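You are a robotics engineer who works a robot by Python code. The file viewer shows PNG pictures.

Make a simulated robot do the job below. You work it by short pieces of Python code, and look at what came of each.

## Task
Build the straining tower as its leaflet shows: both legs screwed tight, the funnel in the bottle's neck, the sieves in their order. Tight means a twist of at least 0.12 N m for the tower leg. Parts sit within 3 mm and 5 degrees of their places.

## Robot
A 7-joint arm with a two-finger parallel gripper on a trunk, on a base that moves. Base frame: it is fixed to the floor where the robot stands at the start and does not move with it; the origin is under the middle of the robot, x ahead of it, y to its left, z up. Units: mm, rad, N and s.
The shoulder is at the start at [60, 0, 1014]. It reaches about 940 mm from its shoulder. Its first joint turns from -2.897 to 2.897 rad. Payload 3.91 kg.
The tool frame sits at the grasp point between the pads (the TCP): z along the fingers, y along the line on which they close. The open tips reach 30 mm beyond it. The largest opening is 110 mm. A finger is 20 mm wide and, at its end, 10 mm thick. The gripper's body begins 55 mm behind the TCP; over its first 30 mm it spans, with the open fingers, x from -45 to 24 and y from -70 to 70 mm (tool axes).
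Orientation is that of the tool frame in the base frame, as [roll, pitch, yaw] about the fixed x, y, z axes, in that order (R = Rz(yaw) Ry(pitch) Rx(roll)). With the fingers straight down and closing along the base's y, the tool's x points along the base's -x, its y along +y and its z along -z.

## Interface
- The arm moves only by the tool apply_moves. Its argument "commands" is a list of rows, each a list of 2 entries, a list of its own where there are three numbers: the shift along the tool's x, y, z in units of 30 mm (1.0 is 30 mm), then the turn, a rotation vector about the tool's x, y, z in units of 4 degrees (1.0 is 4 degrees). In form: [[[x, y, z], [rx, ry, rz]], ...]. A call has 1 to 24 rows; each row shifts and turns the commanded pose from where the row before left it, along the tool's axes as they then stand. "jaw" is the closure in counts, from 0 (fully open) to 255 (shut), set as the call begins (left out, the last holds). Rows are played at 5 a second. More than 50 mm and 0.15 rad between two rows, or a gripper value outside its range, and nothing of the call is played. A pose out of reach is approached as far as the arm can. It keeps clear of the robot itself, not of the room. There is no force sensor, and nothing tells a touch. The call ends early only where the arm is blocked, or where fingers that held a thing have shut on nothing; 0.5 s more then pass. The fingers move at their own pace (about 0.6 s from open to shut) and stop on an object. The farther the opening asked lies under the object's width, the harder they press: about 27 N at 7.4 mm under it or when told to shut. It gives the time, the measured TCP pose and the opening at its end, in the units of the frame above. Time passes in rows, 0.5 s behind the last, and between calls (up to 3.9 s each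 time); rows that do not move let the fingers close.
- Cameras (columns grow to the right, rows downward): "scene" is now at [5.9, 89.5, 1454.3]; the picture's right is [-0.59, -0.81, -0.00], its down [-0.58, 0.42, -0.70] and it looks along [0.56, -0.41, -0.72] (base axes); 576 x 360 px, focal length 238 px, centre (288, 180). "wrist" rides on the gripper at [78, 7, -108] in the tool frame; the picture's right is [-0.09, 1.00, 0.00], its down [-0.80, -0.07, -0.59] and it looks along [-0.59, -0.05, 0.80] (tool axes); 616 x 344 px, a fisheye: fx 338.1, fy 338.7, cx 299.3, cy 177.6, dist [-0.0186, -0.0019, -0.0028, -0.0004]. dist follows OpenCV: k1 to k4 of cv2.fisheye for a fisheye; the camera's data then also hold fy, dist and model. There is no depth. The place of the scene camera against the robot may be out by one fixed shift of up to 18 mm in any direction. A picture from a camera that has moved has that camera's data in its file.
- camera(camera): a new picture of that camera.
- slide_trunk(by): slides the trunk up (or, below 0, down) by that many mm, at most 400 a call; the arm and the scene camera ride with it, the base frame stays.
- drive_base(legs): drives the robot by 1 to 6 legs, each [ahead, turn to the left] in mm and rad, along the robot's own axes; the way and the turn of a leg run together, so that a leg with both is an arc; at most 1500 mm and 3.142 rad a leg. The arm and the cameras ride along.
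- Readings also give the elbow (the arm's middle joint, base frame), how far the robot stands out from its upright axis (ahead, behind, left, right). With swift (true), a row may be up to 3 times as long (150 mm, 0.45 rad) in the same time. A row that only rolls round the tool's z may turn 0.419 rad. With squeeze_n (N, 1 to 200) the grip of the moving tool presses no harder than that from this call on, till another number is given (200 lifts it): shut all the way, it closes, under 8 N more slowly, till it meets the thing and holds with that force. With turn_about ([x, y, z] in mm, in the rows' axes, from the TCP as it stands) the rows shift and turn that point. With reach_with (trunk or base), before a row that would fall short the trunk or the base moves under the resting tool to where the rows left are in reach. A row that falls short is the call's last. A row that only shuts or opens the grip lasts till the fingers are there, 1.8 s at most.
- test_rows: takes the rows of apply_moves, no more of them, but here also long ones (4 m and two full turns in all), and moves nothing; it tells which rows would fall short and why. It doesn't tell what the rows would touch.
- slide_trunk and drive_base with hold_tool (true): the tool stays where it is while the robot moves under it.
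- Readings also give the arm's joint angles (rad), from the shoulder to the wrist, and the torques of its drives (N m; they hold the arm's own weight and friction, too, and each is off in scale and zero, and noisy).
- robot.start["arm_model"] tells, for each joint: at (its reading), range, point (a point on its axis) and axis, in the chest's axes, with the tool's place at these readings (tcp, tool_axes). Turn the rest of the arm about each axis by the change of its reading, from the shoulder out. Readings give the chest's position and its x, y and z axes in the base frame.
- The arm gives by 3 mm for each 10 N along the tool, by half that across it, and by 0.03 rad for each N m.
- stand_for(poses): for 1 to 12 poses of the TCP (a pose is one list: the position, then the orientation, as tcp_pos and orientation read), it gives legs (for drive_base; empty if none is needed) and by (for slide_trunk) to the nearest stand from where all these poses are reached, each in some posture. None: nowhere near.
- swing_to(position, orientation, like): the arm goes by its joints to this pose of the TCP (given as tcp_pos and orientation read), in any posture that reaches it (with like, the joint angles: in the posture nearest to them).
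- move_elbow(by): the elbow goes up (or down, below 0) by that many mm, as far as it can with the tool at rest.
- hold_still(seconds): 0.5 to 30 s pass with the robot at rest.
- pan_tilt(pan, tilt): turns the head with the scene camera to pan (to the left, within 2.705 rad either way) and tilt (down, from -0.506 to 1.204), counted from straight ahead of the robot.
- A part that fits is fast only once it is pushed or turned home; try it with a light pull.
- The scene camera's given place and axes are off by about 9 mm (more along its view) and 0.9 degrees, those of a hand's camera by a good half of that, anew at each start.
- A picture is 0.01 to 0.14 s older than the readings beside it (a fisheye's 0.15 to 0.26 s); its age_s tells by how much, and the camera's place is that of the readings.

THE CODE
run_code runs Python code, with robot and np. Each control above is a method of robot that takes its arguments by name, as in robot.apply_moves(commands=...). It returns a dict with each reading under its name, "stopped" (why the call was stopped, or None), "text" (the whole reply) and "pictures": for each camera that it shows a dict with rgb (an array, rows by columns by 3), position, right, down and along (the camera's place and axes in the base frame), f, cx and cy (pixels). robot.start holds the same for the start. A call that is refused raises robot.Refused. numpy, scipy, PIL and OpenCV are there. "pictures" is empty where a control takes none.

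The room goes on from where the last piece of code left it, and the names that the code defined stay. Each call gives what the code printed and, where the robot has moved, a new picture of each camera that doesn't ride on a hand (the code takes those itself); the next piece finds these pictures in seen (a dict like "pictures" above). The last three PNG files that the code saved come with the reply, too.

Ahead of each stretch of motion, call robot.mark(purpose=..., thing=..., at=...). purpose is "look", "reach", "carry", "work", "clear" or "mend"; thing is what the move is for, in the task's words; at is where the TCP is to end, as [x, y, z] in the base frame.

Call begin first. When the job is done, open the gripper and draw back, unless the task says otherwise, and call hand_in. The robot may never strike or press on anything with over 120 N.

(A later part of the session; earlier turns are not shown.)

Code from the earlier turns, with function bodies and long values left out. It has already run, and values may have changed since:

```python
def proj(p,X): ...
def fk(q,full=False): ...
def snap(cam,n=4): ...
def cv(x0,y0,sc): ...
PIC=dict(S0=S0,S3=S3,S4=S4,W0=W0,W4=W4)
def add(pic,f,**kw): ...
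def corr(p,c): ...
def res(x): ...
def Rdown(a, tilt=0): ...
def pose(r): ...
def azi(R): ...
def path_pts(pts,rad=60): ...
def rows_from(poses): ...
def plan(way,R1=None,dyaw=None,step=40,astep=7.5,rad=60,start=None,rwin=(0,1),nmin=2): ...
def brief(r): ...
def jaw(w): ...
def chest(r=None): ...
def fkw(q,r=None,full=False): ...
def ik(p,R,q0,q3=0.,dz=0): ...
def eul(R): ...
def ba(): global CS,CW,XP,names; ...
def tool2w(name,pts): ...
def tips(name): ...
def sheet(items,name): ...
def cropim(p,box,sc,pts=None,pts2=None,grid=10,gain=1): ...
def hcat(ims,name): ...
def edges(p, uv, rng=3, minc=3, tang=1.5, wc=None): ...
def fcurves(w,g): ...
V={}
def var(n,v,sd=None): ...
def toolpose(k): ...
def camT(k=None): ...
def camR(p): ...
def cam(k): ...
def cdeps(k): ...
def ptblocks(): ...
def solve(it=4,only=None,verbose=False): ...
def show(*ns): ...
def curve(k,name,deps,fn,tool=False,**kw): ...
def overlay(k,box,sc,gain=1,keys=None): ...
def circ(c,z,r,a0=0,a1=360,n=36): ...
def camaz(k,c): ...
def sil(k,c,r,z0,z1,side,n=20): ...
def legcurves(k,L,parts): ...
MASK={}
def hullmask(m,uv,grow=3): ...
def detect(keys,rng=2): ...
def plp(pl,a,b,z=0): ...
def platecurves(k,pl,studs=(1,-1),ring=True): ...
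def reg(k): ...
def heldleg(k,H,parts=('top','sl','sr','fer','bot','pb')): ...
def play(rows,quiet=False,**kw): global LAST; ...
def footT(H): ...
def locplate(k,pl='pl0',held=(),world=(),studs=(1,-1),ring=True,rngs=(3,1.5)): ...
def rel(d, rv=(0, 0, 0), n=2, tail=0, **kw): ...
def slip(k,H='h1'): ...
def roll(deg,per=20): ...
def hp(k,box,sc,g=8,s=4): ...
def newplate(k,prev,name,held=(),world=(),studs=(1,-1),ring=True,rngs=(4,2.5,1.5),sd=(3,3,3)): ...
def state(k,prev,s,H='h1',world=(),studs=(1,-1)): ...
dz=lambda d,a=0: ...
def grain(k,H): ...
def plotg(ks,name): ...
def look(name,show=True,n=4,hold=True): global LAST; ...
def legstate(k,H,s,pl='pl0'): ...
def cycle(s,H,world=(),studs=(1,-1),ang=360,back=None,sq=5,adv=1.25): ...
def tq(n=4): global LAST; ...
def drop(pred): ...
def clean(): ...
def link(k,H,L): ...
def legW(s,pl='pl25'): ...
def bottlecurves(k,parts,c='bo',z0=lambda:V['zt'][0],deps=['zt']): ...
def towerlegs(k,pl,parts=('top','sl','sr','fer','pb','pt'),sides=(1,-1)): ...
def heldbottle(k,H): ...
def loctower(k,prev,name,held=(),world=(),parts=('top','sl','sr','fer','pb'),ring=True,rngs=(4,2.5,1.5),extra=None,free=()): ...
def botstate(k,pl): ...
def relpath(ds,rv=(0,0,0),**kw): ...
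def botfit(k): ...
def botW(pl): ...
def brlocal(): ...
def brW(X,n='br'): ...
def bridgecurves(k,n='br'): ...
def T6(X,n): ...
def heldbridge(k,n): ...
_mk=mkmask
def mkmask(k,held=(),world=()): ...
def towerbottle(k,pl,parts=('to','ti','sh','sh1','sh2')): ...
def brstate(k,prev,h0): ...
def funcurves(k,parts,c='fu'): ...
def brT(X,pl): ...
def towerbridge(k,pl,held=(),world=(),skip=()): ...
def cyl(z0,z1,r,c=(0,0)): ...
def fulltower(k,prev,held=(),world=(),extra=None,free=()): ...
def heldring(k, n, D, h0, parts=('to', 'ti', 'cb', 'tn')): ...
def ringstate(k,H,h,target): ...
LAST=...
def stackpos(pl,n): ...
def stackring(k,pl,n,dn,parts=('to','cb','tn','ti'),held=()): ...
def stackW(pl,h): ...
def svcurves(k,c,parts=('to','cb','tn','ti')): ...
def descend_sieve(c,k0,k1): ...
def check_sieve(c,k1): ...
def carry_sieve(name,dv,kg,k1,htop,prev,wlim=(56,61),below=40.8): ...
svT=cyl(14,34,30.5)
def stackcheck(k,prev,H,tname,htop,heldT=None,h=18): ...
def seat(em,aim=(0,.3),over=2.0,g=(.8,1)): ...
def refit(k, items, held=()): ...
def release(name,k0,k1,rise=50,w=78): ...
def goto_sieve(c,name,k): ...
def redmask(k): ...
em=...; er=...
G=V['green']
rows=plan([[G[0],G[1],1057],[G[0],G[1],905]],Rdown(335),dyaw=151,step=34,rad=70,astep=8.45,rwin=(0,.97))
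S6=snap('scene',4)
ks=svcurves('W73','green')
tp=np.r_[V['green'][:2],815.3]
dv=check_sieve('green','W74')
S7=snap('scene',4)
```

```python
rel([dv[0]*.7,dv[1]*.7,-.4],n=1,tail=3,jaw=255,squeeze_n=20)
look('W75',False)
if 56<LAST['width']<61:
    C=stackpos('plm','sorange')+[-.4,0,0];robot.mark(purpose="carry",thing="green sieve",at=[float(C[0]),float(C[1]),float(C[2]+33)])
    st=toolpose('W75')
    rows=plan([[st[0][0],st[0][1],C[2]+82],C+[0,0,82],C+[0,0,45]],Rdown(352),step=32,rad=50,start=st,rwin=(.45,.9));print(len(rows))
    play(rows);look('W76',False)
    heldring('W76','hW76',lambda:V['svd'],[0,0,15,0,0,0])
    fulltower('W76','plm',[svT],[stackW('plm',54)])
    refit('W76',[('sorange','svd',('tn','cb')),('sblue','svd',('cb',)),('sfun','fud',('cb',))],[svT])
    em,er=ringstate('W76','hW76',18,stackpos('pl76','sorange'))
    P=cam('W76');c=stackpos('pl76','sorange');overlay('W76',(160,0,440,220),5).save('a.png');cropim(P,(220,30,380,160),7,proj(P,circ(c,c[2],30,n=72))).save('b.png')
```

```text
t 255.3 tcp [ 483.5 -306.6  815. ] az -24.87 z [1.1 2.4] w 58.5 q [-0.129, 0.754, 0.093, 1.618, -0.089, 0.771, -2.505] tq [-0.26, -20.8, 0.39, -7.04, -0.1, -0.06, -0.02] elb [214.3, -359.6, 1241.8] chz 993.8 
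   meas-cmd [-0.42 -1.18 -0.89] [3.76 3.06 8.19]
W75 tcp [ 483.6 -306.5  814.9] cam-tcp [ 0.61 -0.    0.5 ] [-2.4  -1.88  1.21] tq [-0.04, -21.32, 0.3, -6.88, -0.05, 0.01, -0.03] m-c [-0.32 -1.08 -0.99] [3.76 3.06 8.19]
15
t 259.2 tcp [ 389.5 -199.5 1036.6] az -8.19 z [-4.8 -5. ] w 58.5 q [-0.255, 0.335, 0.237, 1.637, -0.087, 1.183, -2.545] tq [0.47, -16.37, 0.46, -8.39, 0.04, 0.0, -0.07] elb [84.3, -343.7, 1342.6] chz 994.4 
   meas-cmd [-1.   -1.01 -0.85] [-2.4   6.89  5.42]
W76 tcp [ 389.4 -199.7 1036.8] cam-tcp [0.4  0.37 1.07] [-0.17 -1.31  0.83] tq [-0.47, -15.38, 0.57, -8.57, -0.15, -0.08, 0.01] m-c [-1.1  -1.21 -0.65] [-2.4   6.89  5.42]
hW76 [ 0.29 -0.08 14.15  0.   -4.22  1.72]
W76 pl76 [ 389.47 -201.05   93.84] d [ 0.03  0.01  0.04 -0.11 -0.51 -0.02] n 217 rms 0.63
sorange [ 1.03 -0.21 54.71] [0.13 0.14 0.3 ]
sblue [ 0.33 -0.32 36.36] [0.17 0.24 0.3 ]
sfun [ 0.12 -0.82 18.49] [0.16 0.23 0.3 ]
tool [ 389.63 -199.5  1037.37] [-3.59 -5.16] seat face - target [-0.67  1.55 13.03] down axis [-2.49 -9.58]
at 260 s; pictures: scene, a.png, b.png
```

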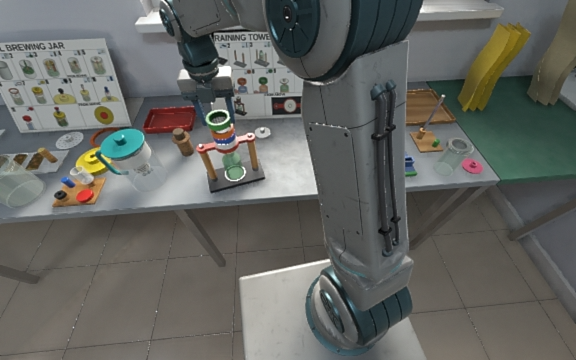

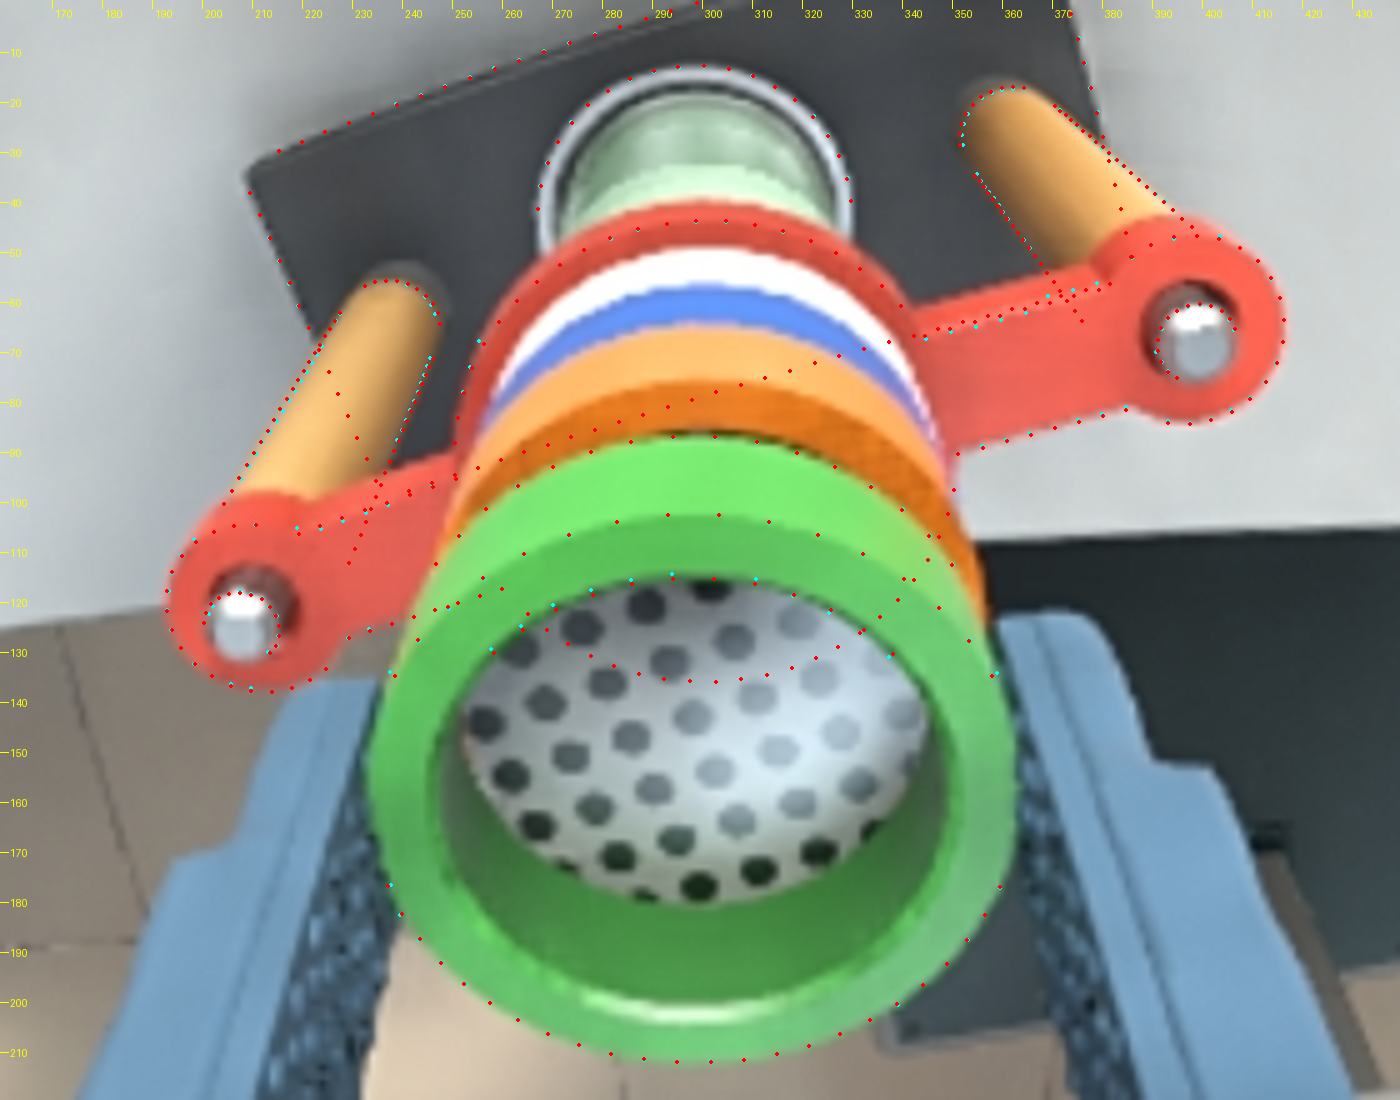

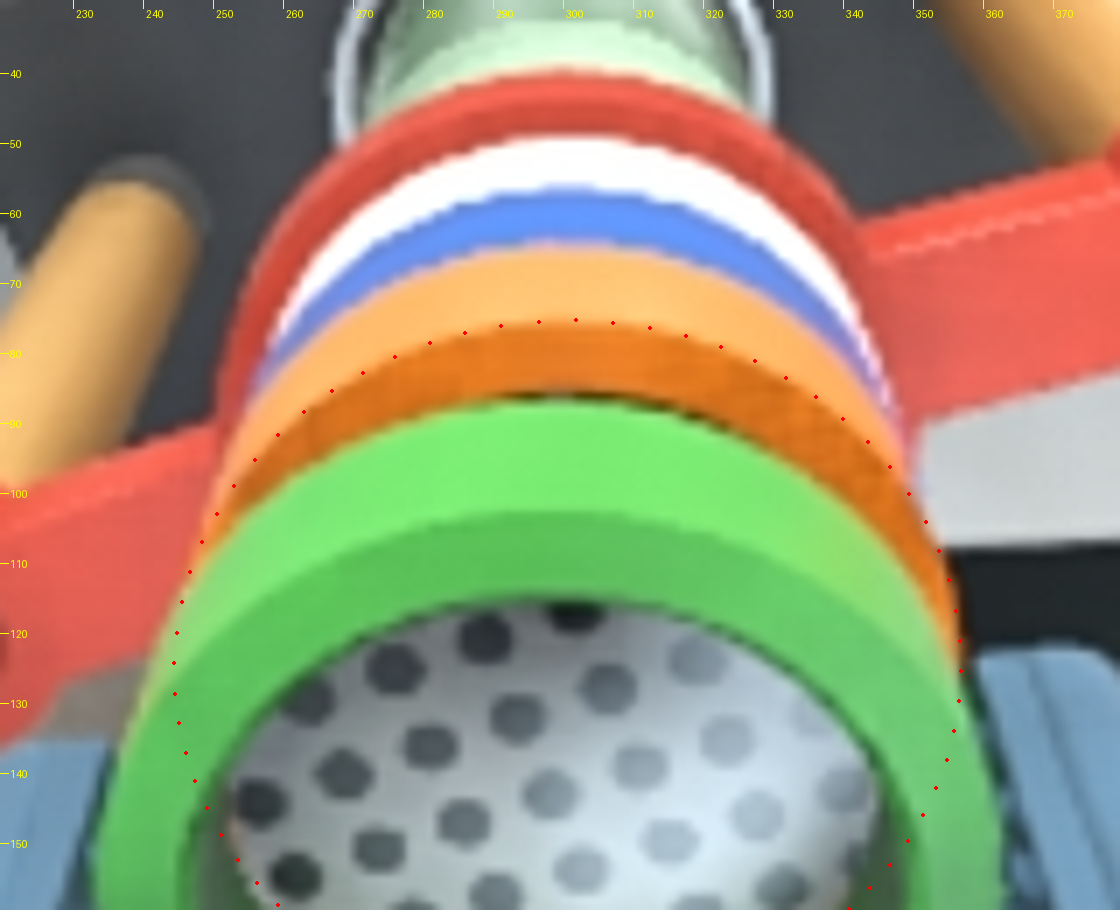

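```python
relpath([[0,-1.2,-2],[0,-1.2,-4.2]],rv=-er*.25)
em,er=stackcheck('W77','pl76','hW76','sorange',54)
if np.hypot(em[0]+.3,em[1])<1.3:
    seat(em,aim=(-.4,0),over=1.6,g=(.6,.6));em,er=stackcheck('W78','pl77','hW76','sorange',54);heldring('W78','hW78',lambda:V['svd'],[0,0,14.8,0,0,0])
    cropim(PIC['W78'],(150,0,450,230),4).save('a.png')
```

```text
t 260.5 tcp [ 388.6 -200.7 1031.7] az -8.19 z [-4.8 -5. ] w 58.5 q [-0.251, 0.339, 0.237, 1.646, -0.087, 1.173, -2.546] tq [-0.25, -16.27, 0.67, -8.07, -0.06, -0.07, 0.04] elb [86.8, -344.2, 1339.9] chz 994.4 
   meas-cmd [-1.92 -1.02 -1.55] [-4.79  7.52  5.41]
W77 tcp [ 388.6 -200.6 1032. ] cam-tcp [ 1.32  0.45 -0.16] [-1.73 -1.39  0.24] tq [-0.04, -16.0, 0.35, -8.5, -0.05, 0.0, -0.04] m-c [-1.92 -0.92 -1.25] [-4.79  7.52  5.41]
W77 pl77 [ 388.92 -201.07   93.8 ] d [ 0.05  0.    0.8   0.27 -0.4  -0.02] n 219 rms 0.65
tool [ 389.31 -200.37 1032.72] [-3.66 -5.56] seat face - target [-0.43  0.69  8.38] down axis [-2.55 -9.98]
t 262.4 tcp [ 389.  -200.7 1023.7] az -8.25 z [-2.4 -2.3] w 58.5 q [-0.248, 0.344, 0.237, 1.665, -0.087, 1.145, -2.548] tq [0.2, -14.97, 0.8, -6.71, 0.0, -0.03, -0.06] elb [87.7, -340.4, 1340.9] chz 994.4 
   meas-cmd [-1.61 -0.66  0.43] [-2.11  5.11  4.41]
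W78 tcp [ 389.  -200.7 1023.6] cam-tcp [ 0.16  0.42 -0.43] [ 0.16 -0.99  0.14] tq [-0.14, -14.62, 0.69, -7.18, -0.04, 0.08, -0.03] m-c [-1.61 -0.66  0.33] [-2.11  5.11  4.41]
W78 pl78 [ 388.65 -200.48   93.84] d [ 0.02 -0.05  0.77  1.12 -0.93 -0.01] n 221 rms 0.61
tool [ 389.1  -200.54 1024.16] [-0.93 -1.08] seat face - target [-0.29  0.07 -0.19] down axis [ 0.16 -5.5 ]
hW78 [-0.08 -0.15 14.69  0.   -3.2  -4.3 ]
at 263 s; pictures: scene, a.png
```

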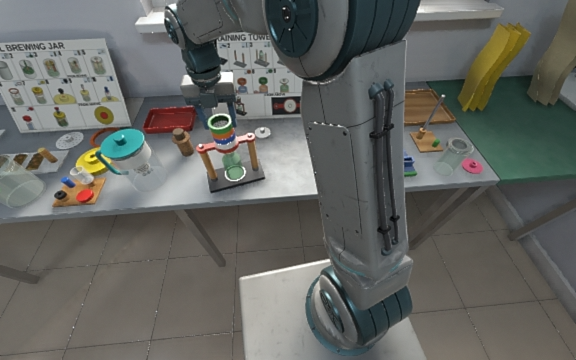

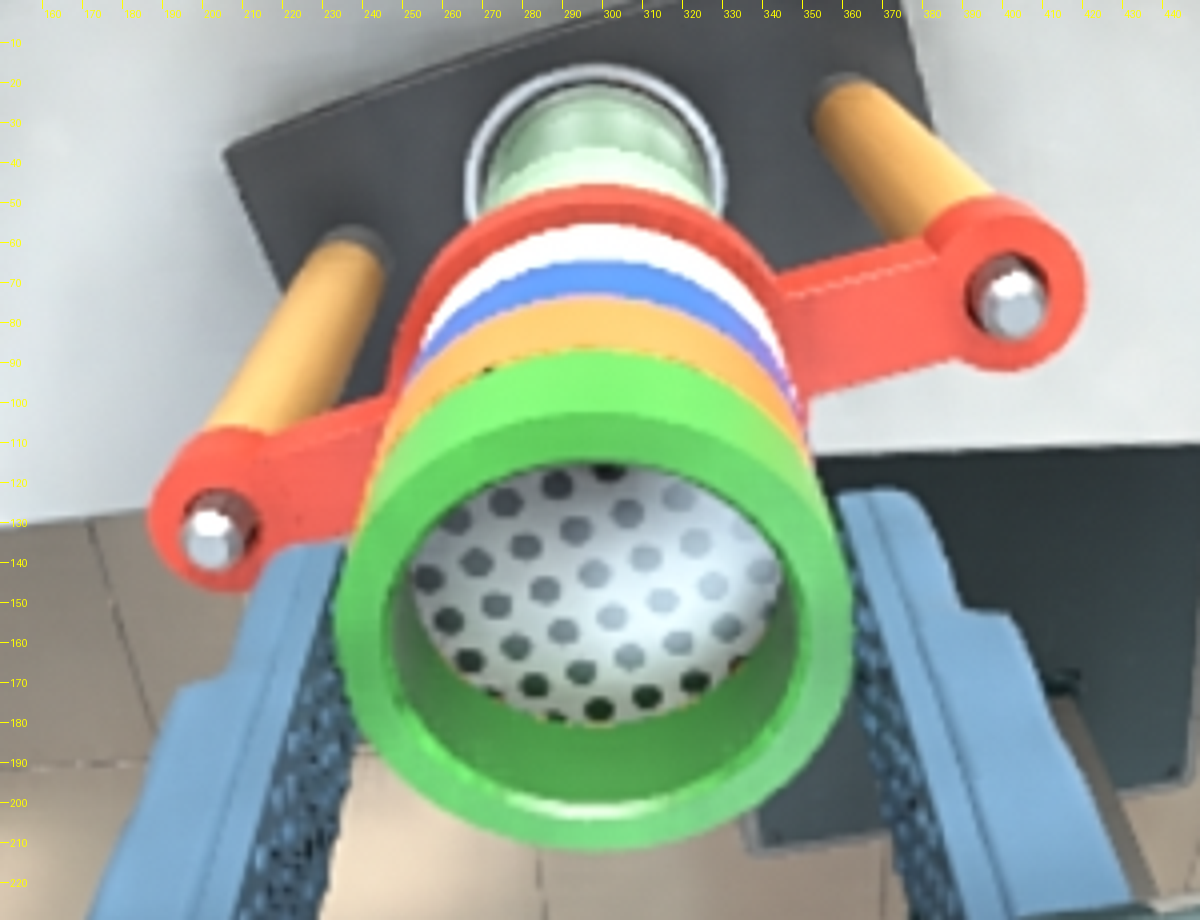

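```python
play(dz(-1),quiet=True)
release('green sieve','W78','W79')
var('sgreen',[0,0,72.7],[3,3,.5])
fulltower('W79','pl78',world=[stackW('pl78',72)]);refit('W79',[('sgreen','svd',('to','tn','ti','cb')),('sorange','svd',('cb',)),('sblue','svd',('cb',)),('sfun','fud',('cb',))])
Ld=V['Plid'];print(Ld);robot.mark(purpose="reach",thing="lid",at=[float(Ld[0]),float(Ld[1]),818])
rows=plan([[Ld[0]-20,Ld[1]+14,1074],[Ld[0],Ld[1],950],[Ld[0],Ld[1],862]],Rdown(310),step=36,rad=70,rwin=(0,.7));print(len(rows))
play(rows,jaw=jaw(40));look('W80')
```

```text
t 265.2 tcp [ 389.7 -201.1 1074.8] az -8.25 z [-2.4 -2.3] w 78.3 q [-0.243, 0.311, 0.248, 1.566, -0.079, 1.278, -2.553] tq [-0.29, -15.06, 0.5, -8.51, -0.12, 0.09, 0.03] elb [77.1, -345.7, 1346.8] chz 994.4 
   meas-cmd [-0.73 -1.01  0.53] [-2.11  5.11  4.41]
W79 tcp [ 389.7 -201.1 1074.6] cam-tcp [-1.04 -0.01 -1.1 ] [ 1.   -0.57  1.55] tq [-0.03, -15.31, 0.54, -8.39, -0.05, 0.0, -0.03] m-c [-0.73 -1.01  0.33] [-4.09  5.4   4.41]
W79 pl79 [ 388.74 -201.51   93.84] d [-0.01  0.09  0.29  0.96 -0.57 -0.01] n 197 rms 0.59
sgreen [ 0.36 -0.82 72.64] [0.12 0.11 0.25]
sorange [ 0.86 -0.38 54.71] [0.17 0.26 0.3 ]
sblue [ 0.14 -0.28 36.36] [0.19 0.27 0.3 ]
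sfun [ 0.09 -0.77 18.49] [0.18 0.26 0.3 ]
[ 569.78 -325.17  783.06]
13
t 268.8 tcp [ 569.  -324.1  860.4] az -49.96 z [3.5 3. ] w 40.6 q [-0.145, 0.883, 0.007, 1.204, -0.003, 1.051, -2.176] tq [0.02, -23.08, -0.05, -8.14, -0.11, -0.08, -0.05] elb [244.3, -352.5, 1208.5] chz 994.1 
   meas-cmd [-2.1  -0.02 -1.74] [-1.15  1.87  5.07]
W80 tcp [ 568.5 -324.4  860.3] cam-tcp [1.91 0.41 0.72] [ 0.11 -0.39  0.73] tq [0.04, -23.96, -0.19, -7.91, -0.06, 0.0, -0.03] m-c [-2.6  -0.32 -1.84] [-1.15  1.87  5.07]
at 269 s; pictures: scene, W80.png
```

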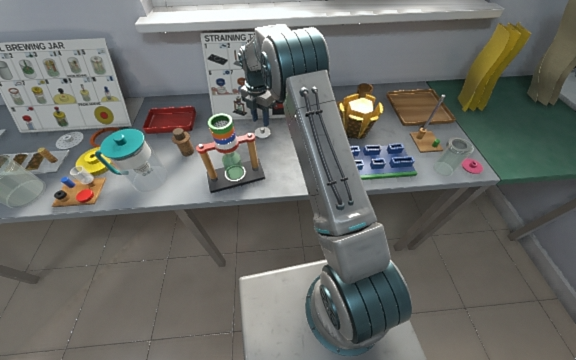

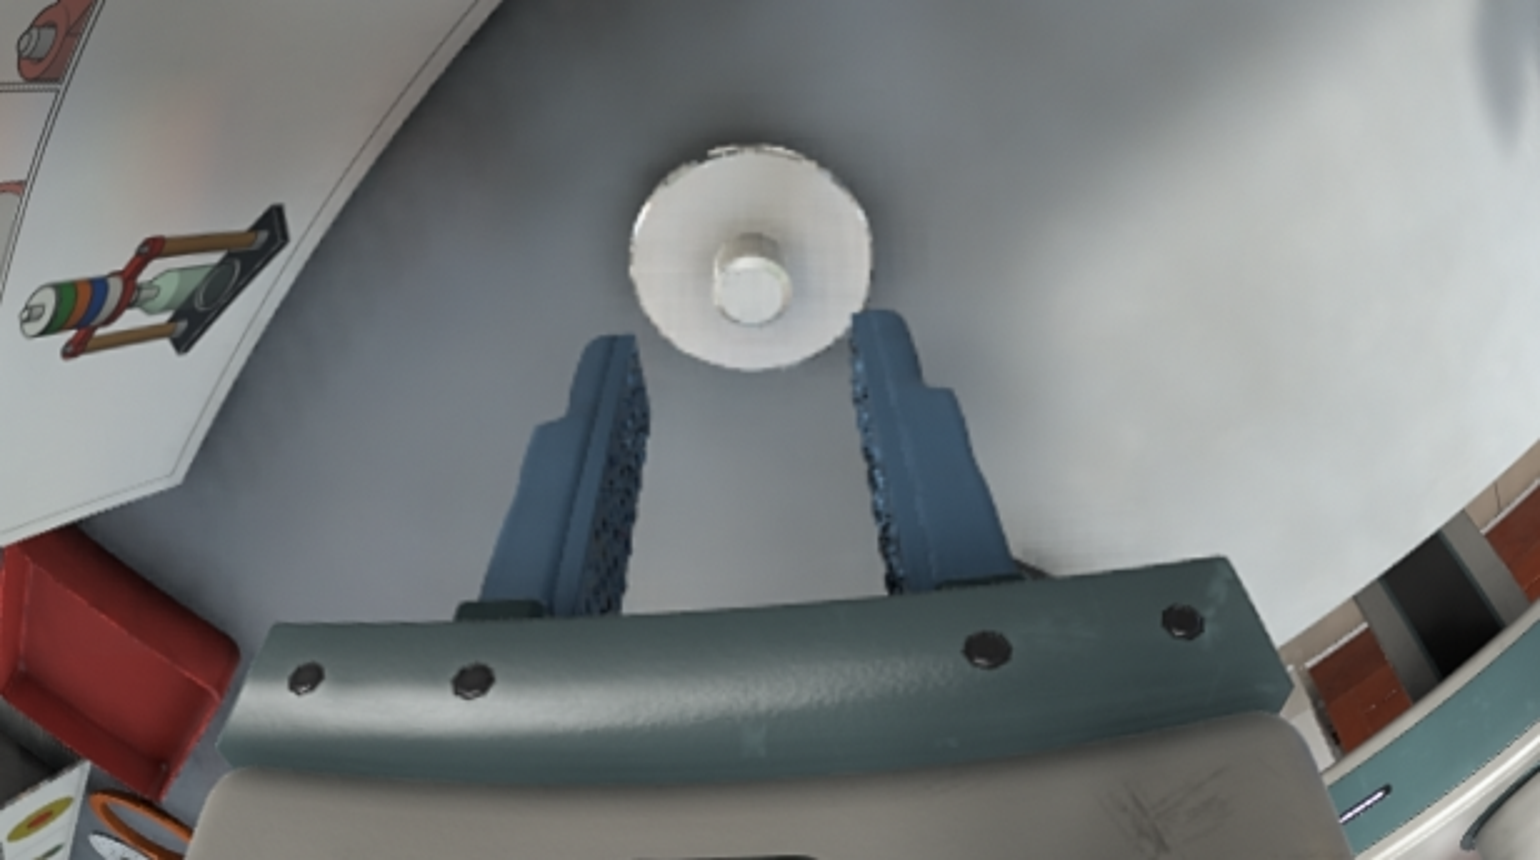

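```python
clean();var('lid',[570,-325.3,785],10);var('lidd',[30,3,9,16,7.5],[.3,1,2,5,2]) # R, thickness, knob r, knob h, knob top r
def lidcurves(k,parts=('to','cb','kb','kt')):
    c='lid';a,_=camaz(k,V[c]);D=lambda i:V['lidd'][i]
    F=dict(to=lambda:circ(V[c],V[c][2],D(0),a+95,a+265,24),cb=lambda:circ(V[c],V[c][2]-D(1),D(0),a-65,a+65,18),kb=lambda:circ(V[c],V[c][2],D(2),a-65,a+65,10),kt=lambda:circ(V[c],V[c][2]+D(3)-1.5,D(2),a-60,a+60,10))
    _mk(k);m=np.maximum(MASK[k],redmask(k))
    for q in parts: curve(k,(c,q),[c,'lidd'],F[q],minc=2,mask=m)
    return [(k,(c,q)) for q in parts]
ks=lidcurves('W80')+lidcurves('W51')+lidcurves('W40')+lidcurves('W49')
for rng in(3,2,1.5): detect(ks,rng);solve(3,only=['lid','lidd','dW80'])
show('lid','lidd','dW80')
hcat([overlay('W80',(245,50,355,155),7),overlay('W51',(300,185,360,235),10,keys=[q for q in ks if q[0]=='W51'])],'a.png')
```

```text
lid [ 568.84 -325.91  786.36] +- [0.47 0.35 0.58]
lidd [29.67  0.92  8.64 17.7   7.5 ] +- [0.15 0.45 0.16 0.33 2.  ]
dW80 [-1.02  0.28  0.04 -0.69 -0.04 -0.04] +- [0.59 0.51 0.73 1.96 1.96 3.  ]
at 269 s; pictures: a.png
```

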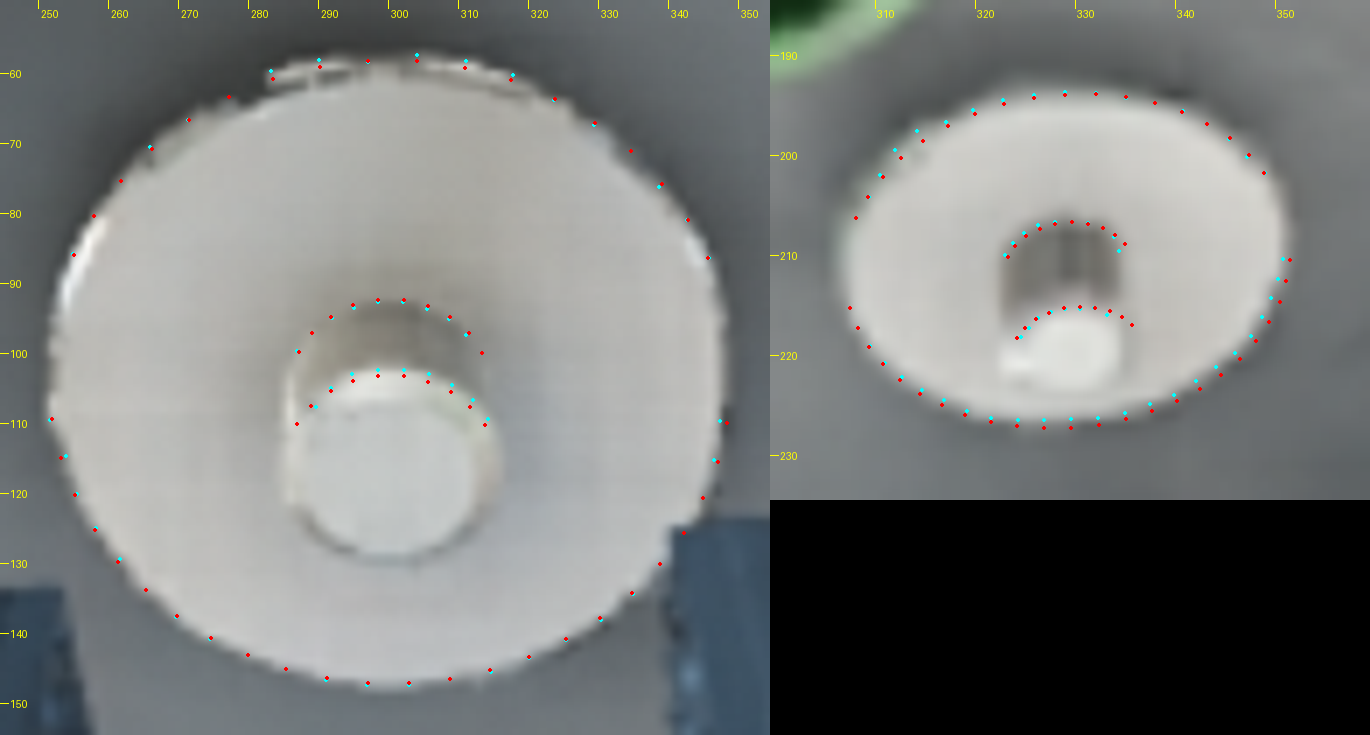

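```python
tp=np.r_[V['lid'][:2]+[.3,.2],819.3]
play(plan([tp+[0,0,20],tp],Rdown(310),step=15,start=toolpose('W80'),rwin=(0,.5)))
look('W81',False);ks=lidcurves('W81')
for rng in(5,3,1.5): detect(ks,rng);solve(3,only=['dW81'])
p_,R_=toolpose('W81');show('dW81');print(p_,R_[:,2]*1000,(V['lid']-p_)@R_,V['lid']-p_);dv=V['lid']-p_
overlay('W81',(210,60,390,210),6).save('a.png')
```

```text
t 270.5 tcp [ 569.5 -324.7  819.6] az -49.96 z [3.5 3. ] w 40.6 q [-0.141, 0.942, 0.012, 1.215, -0.01, 0.981, -2.175] tq [-0.24, -24.17, -0.28, -7.25, -0.06, -0.08, -0.03] elb [257.4, -357.1, 1186.8] chz 994.0 
   meas-cmd [-2.36  1.11 -1.13] [ 1.16 -1.89  6.06]
W81 tcp [ 569.4 -324.7  819.1] cam-tcp [ 0.36 -1.37  0.85] [0.16 0.25 0.52] tq [-0.03, -24.38, 0.04, -7.76, -0.05, 0.0, -0.02] m-c [-2.46  1.11 -1.63] [ 1.16 -1.89  6.06]
dW81 [-0.41  1.01 -0.22 -0.   -0.1  -0.02] +- [0.18 0.2  0.41 1.97 1.96 3.  ]
[ 569.17 -324.37  819.3 ] [   3.49    3.03 -999.99] [ 0.97  1.4  32.94] [ -0.33  -1.54 -32.95]
at 271 s; pictures: scene, a.png
```

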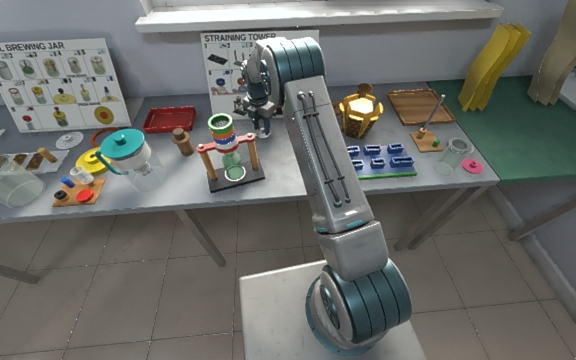

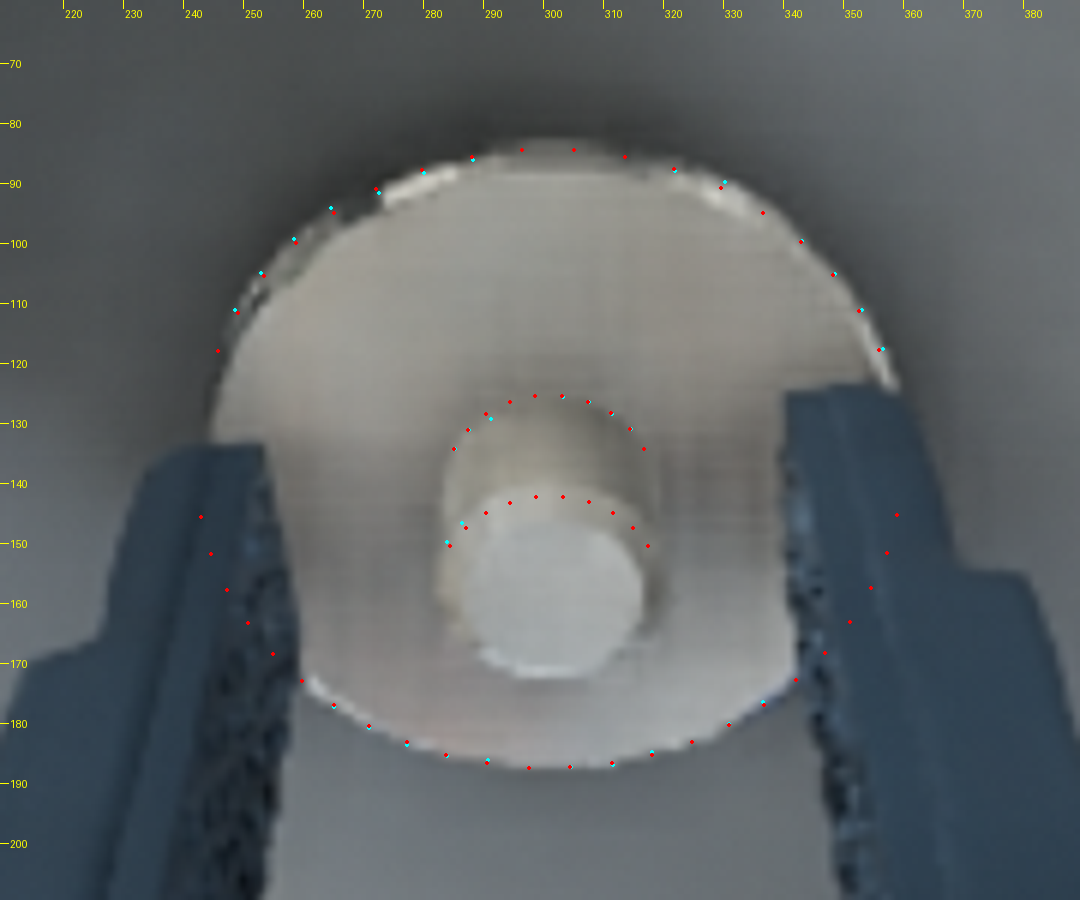

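```python
rel([dv[0]*.7,dv[1]*.7,-.3],n=1,tail=3,jaw=255,squeeze_n=20)
look('W82',False)
if 14<LAST['width']<20:
    C=stackpos('plm','sgreen')+[-.4,.2,0];robot.mark(purpose="carry",thing="lid",at=[float(C[0]),float(C[1]),float(C[2]+37)])
    st=toolpose('W82')
    rows=plan([st[0]+[0,0,80],[505,-281,C[2]+85],C+[0,0,85],C+[0,0,50]],Rdown(352),step=32,rad=50,start=st,rwin=(.35,.9));print(len(rows))
    play(rows);look('W83',False)
    lidT=np.r_[cyl(32,38,30.5),cyl(14,33,9)]
    fulltower('W83','pl79',[lidT],[stackW('pl79',72)])
    refit('W83',[('sgreen','svd',('tn','cb')),('sorange','svd',('cb',))],[lidT])
    def heldlid(k,n):
        var(n,[0,0,33,0,0,0],[2,1,.7,1e-3,5,5]);cc=lambda z,r,a0,a1,m:T6(circ([0,0],z,r,6+a0,6+a1,m),n);_mk(k)
        F=dict(to=lambda:cc(0,29.5,140,220,14),cb=lambda:cc(4,30,-65,65,18),kt=lambda:cc(-16.5,9,-60,60,10),ke=lambda:cc(-18,7.5,130,230,8))
        for q in F: curve(k,(n,q),[n],F[q],tool=True,minc=2,mask=MASK[k])
        ks=[(k,(n,q)) for q in F]
        for rng in(3,1.5): detect(ks,rng);solve(3,only=[n])
        print(n,V[n]);return ks
    k1=heldlid('W82','hW82');k2=heldlid('W83','hW83')
    em,er=ringstate('W83','hW83',4,stackpos('pl83','sgreen'))
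    hcat([overlay('W82',(225,30,375,200),5,keys=k1),overlay('W83',(225,30,375,200),5,keys=k2)],'a.png')
```

```text
t 272.0 tcp [ 569.6 -326.9  818.4] az -49.96 z [3.5 3. ] w 17.2 q [-0.138, 0.942, 0.014, 1.218, -0.01, 0.977, -2.176] tq [0.42, -24.53, 0.18, -7.36, -0.05, -0.08, -0.07] elb [256.6, -355.2, 1189.4] chz 994.0 
   meas-cmd [-2.02 -0.01 -2.04] [ 1.16 -1.89  6.06]
W82 tcp [ 569.6 -326.9  818.4] cam-tcp [-0.67  0.26  0.42] [-0.02 -0.17  1.7 ] tq [-0.22, -23.89, -0.12, -7.61, -0.01, -0.02, -0.05] m-c [-2.02 -0.01 -2.04] [ 1.16 -1.89  6.06]
16
t 276.2 tcp [ 390.7 -199.7 1061.2] az -8.14 z [-3.1 -0.2] w 17.1 q [-0.257, 0.323, 0.23, 1.583, -0.075, 1.248, -2.559] tq [0.04, -16.09, 0.55, -8.42, -0.06, 0.01, 0.0] elb [83.9, -344.0, 1340.6] chz 993.9 
   meas-cmd [-2.74  0.42 -0.96] [0.99 1.08 4.54]
W83 tcp [ 390.9 -199.8 1061.4] cam-tcp [ 1.13 -0.98  0.96] [-3.54 -0.11  1.19] tq [-0.1, -15.66, 0.57, -8.68, -0.06, 0.04, 0.01] m-c [-2.54  0.32 -0.76] [0.99 1.08 4.54]
W83 pl83 [ 388.5  -200.72   93.94] d [ 0.02 -0.07 -0.25  1.17 -0.97 -0.01] n 209 rms 0.61
sgreen [ 0.15 -0.96 72.64] [0.15 0.15 0.3 ]
sorange [ 0.86 -0.39 54.71] [0.17 0.24 0.3 ]
hW82 [-0.79 -0.11 33.93 -0.   -0.1  -1.1 ]
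hW83 [-0.17  0.01 33.09 -0.   -0.47  0.13]
tool [ 391.49 -200.36 1061.63] [-2.03 -0.76] seat face - target [ 2.59  1.31 14.42] down axis [-1.96 -1.24]
at 277 s; pictures: scene, a.png
```

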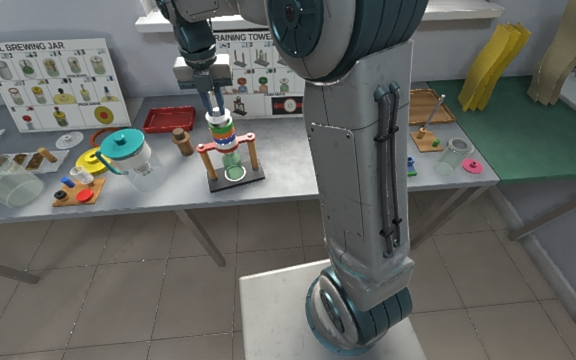

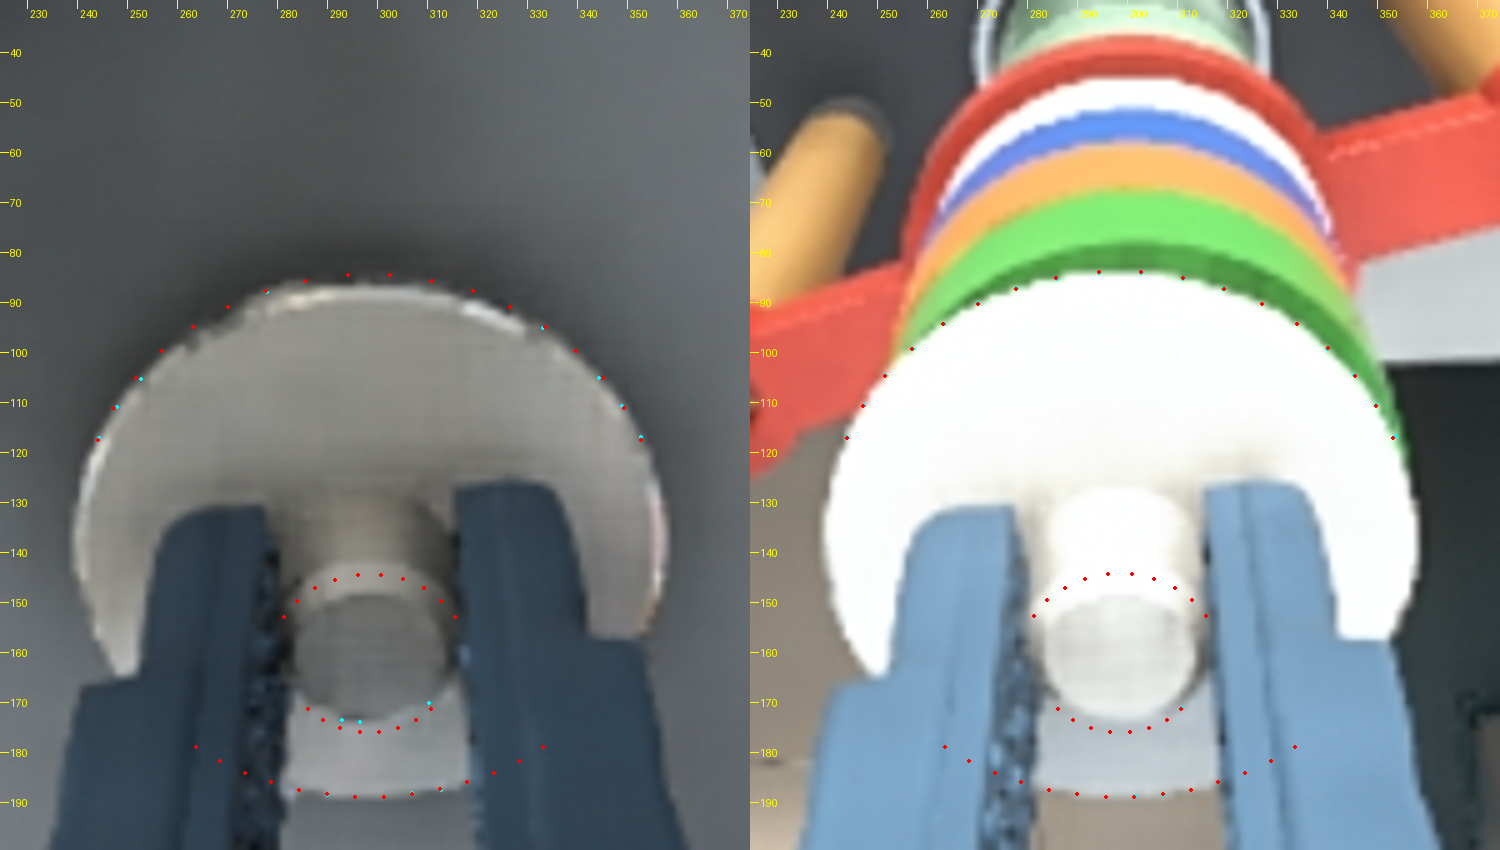

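```python
robot.mark(purpose="carry",thing="lid",at=[389.0,-201.0,1047.0])
relpath([[-2.1,-0.8,-2.5],[-2.1,-0.8,-5.5]])
em,er=stackcheck('W84','pl83','hW83','sgreen',72,heldT=lidT,h=4)
print(em,er)
cropim(PIC['W84'],(140,0,460,260),4).save('a.png')
```

```text
t 277.3 tcp [ 389.9 -201.5 1055. ] az -8.14 z [-3.1 -0.2] w 17.1 q [-0.255, 0.321, 0.23, 1.6, -0.075, 1.232, -2.559] tq [-0.15, -15.49, 0.31, -8.24, -0.1, -0.07, 0.0] elb [80.7, -347.7, 1342.0] chz 993.0 
   meas-cmd [-1.44 -0.59 -1.65] [0.99 1.08 4.54]
W84 tcp [ 389.8 -201.5 1055. ] cam-tcp [-0.84  0.31  1.46] [-1.23  0.66  0.7 ] tq [-0.04, -15.85, 0.49, -8.46, -0.04, 0.02, 0.0] m-c [-1.54 -0.59 -1.65] [0.99 1.08 4.54]
W84 pl84 [ 388.27 -200.76   93.89] d [ 0.02  0.    0.78  0.   -0.34 -0.01] n 211 rms 0.63
tool [ 389.4  -201.34 1056.51] [-3.04 -0.77] seat face - target [0.7  0.36 9.3 ] down axis [-2.97 -1.26]
[0.7  0.36 9.3 ] [-1.26  2.97  0.  ]
at 278 s; pictures: scene, a.png
```

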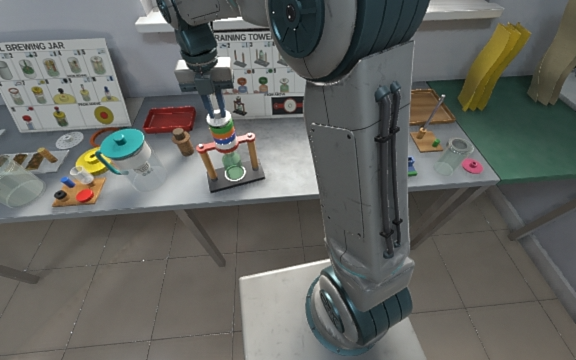

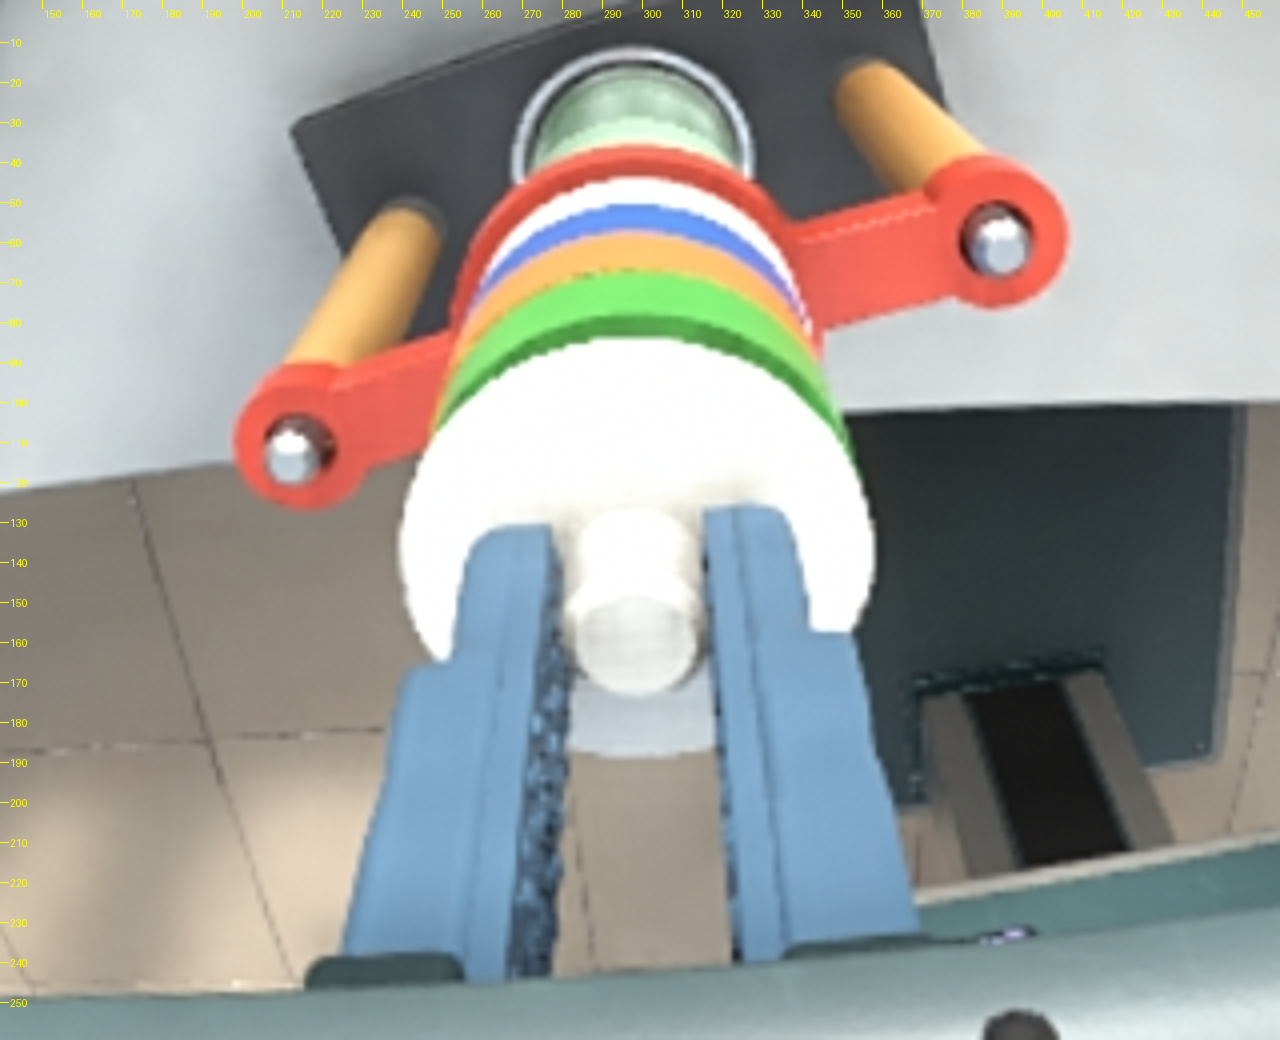

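```python
seat(em,aim=(0,.3),over=1.2,g=(.6,.6))
em2,er2=stackcheck('W85','pl84','hW83','sgreen',72,heldT=lidT,h=4)
print(em2,er2)
cropim(PIC['W85'],(140,0,460,260),4).save('a.png')
```

```text
t 279.0 tcp [ 389.3 -201.2 1047.5] az -8.14 z [-0.8  1.7] w 17.1 q [-0.253, 0.325, 0.23, 1.623, -0.077, 1.204, -2.557] tq [0.33, -14.26, 0.58, -6.64, 0.02, 0.04, -0.06] elb [82.6, -339.4, 1343.0] chz 993.1 
   meas-cmd [-1.63 -0.24  1.35] [ 2.87 -1.22  4.54]
W85 tcp [ 389.3 -201.2 1047.5] cam-tcp [-0.84 -0.78 -0.1 ] [-1.46 -0.59 -1.82] tq [0.0, -14.21, 0.53, -7.16, -0.04, 0.07, -0.03] m-c [-1.63 -0.24  1.35] [ 3.01 -0.22  5.54]
W85 pl85 [ 388.56 -200.91   93.93] d [-0.03  0.01 -0.25  0.12 -0.51 -0.01] n 215 rms 0.62
tool [ 388.85 -201.58 1047.2 ] [-0.95  1.24] seat face - target [-0.06  0.35 -0.01] down axis [-0.89  0.76]
[-0.06  0.35 -0.01] [0.76 0.89 0.  ]
at 280 s; pictures: scene, a.png
```

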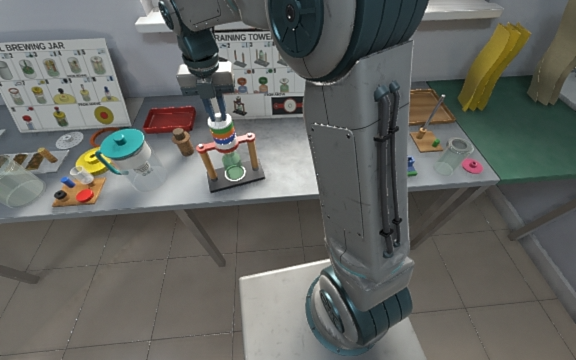

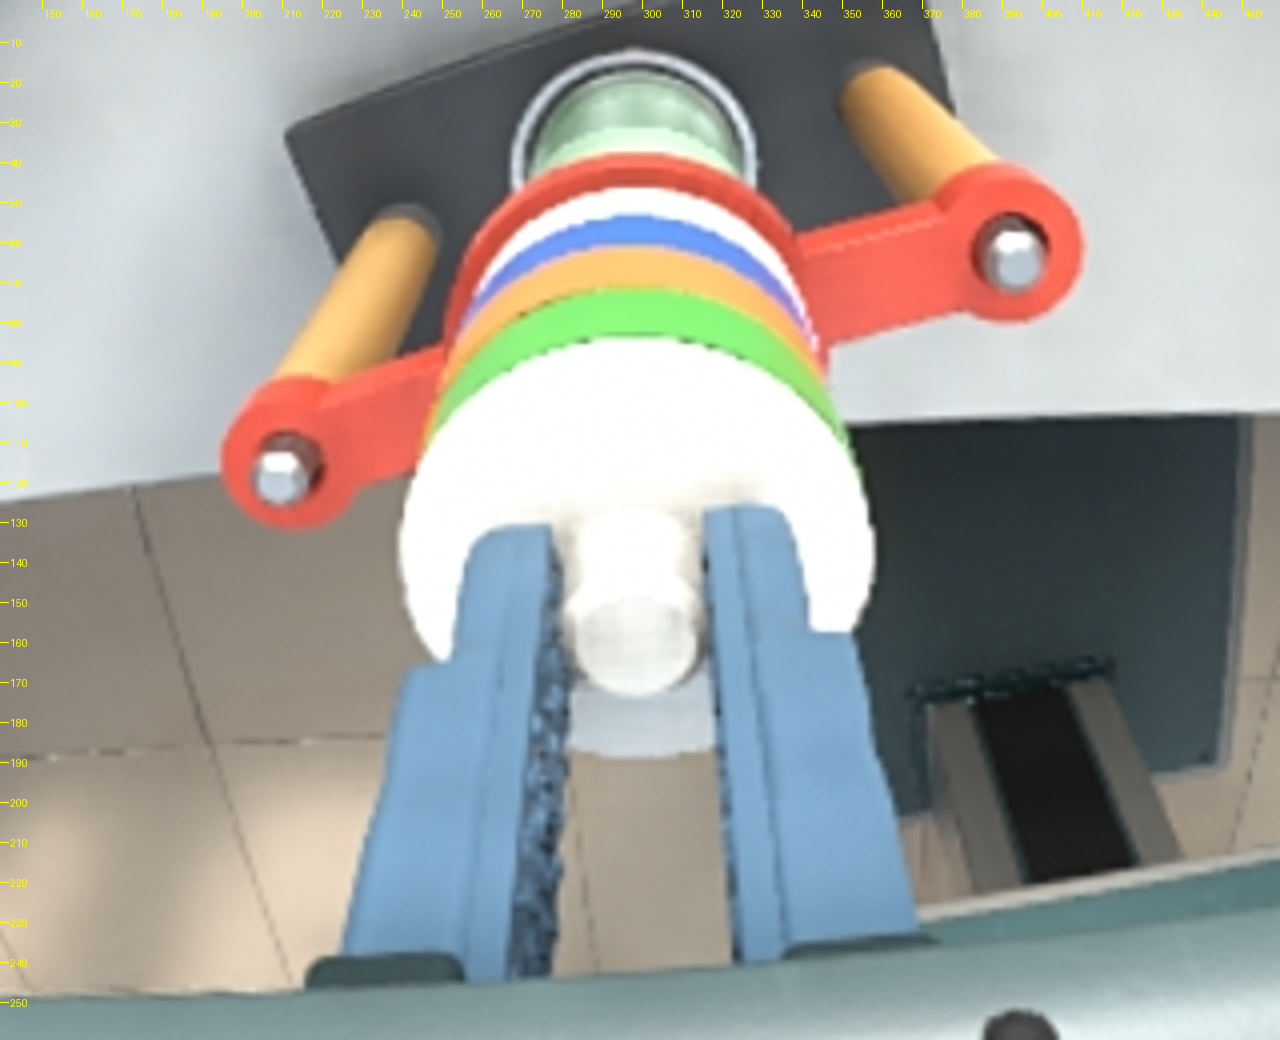

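```python
release('lid','W85','W86',rise=60,w=60)
cropim(PIC['W86'],(160,0,440,200),4).save('a.png')
s=snap('scene')
cropim(s,(170,70,300,205),7).save('b.png')
```

```text
t 281.4 tcp [ 390.7 -201.5 1104.9] az -8.19 z [-1.9 -6.4] w 59.7 q [-0.251, 0.298, 0.241, 1.489, -0.075, 1.368, -2.56] tq [-0.32, -15.19, 0.36, -8.67, -0.13, 0.07, 0.01] elb [72.2, -345.3, 1345.6] chz 993.0 
   meas-cmd [-0.29 -0.69 -1.25] [-5.23 -0.04  3.55]
W86 tcp [ 390.2 -201.8 1105.1] cam-tcp [-0.3  -0.79  0.95] [-2.18  0.64  0.63] tq [0.01, -15.32, 0.21, -8.42, -0.05, -0.03, -0.03] m-c [-0.79 -0.99 -1.05] [-5.23 -0.04  3.55]
at 282 s; pictures: scene, a.png, b.png
```

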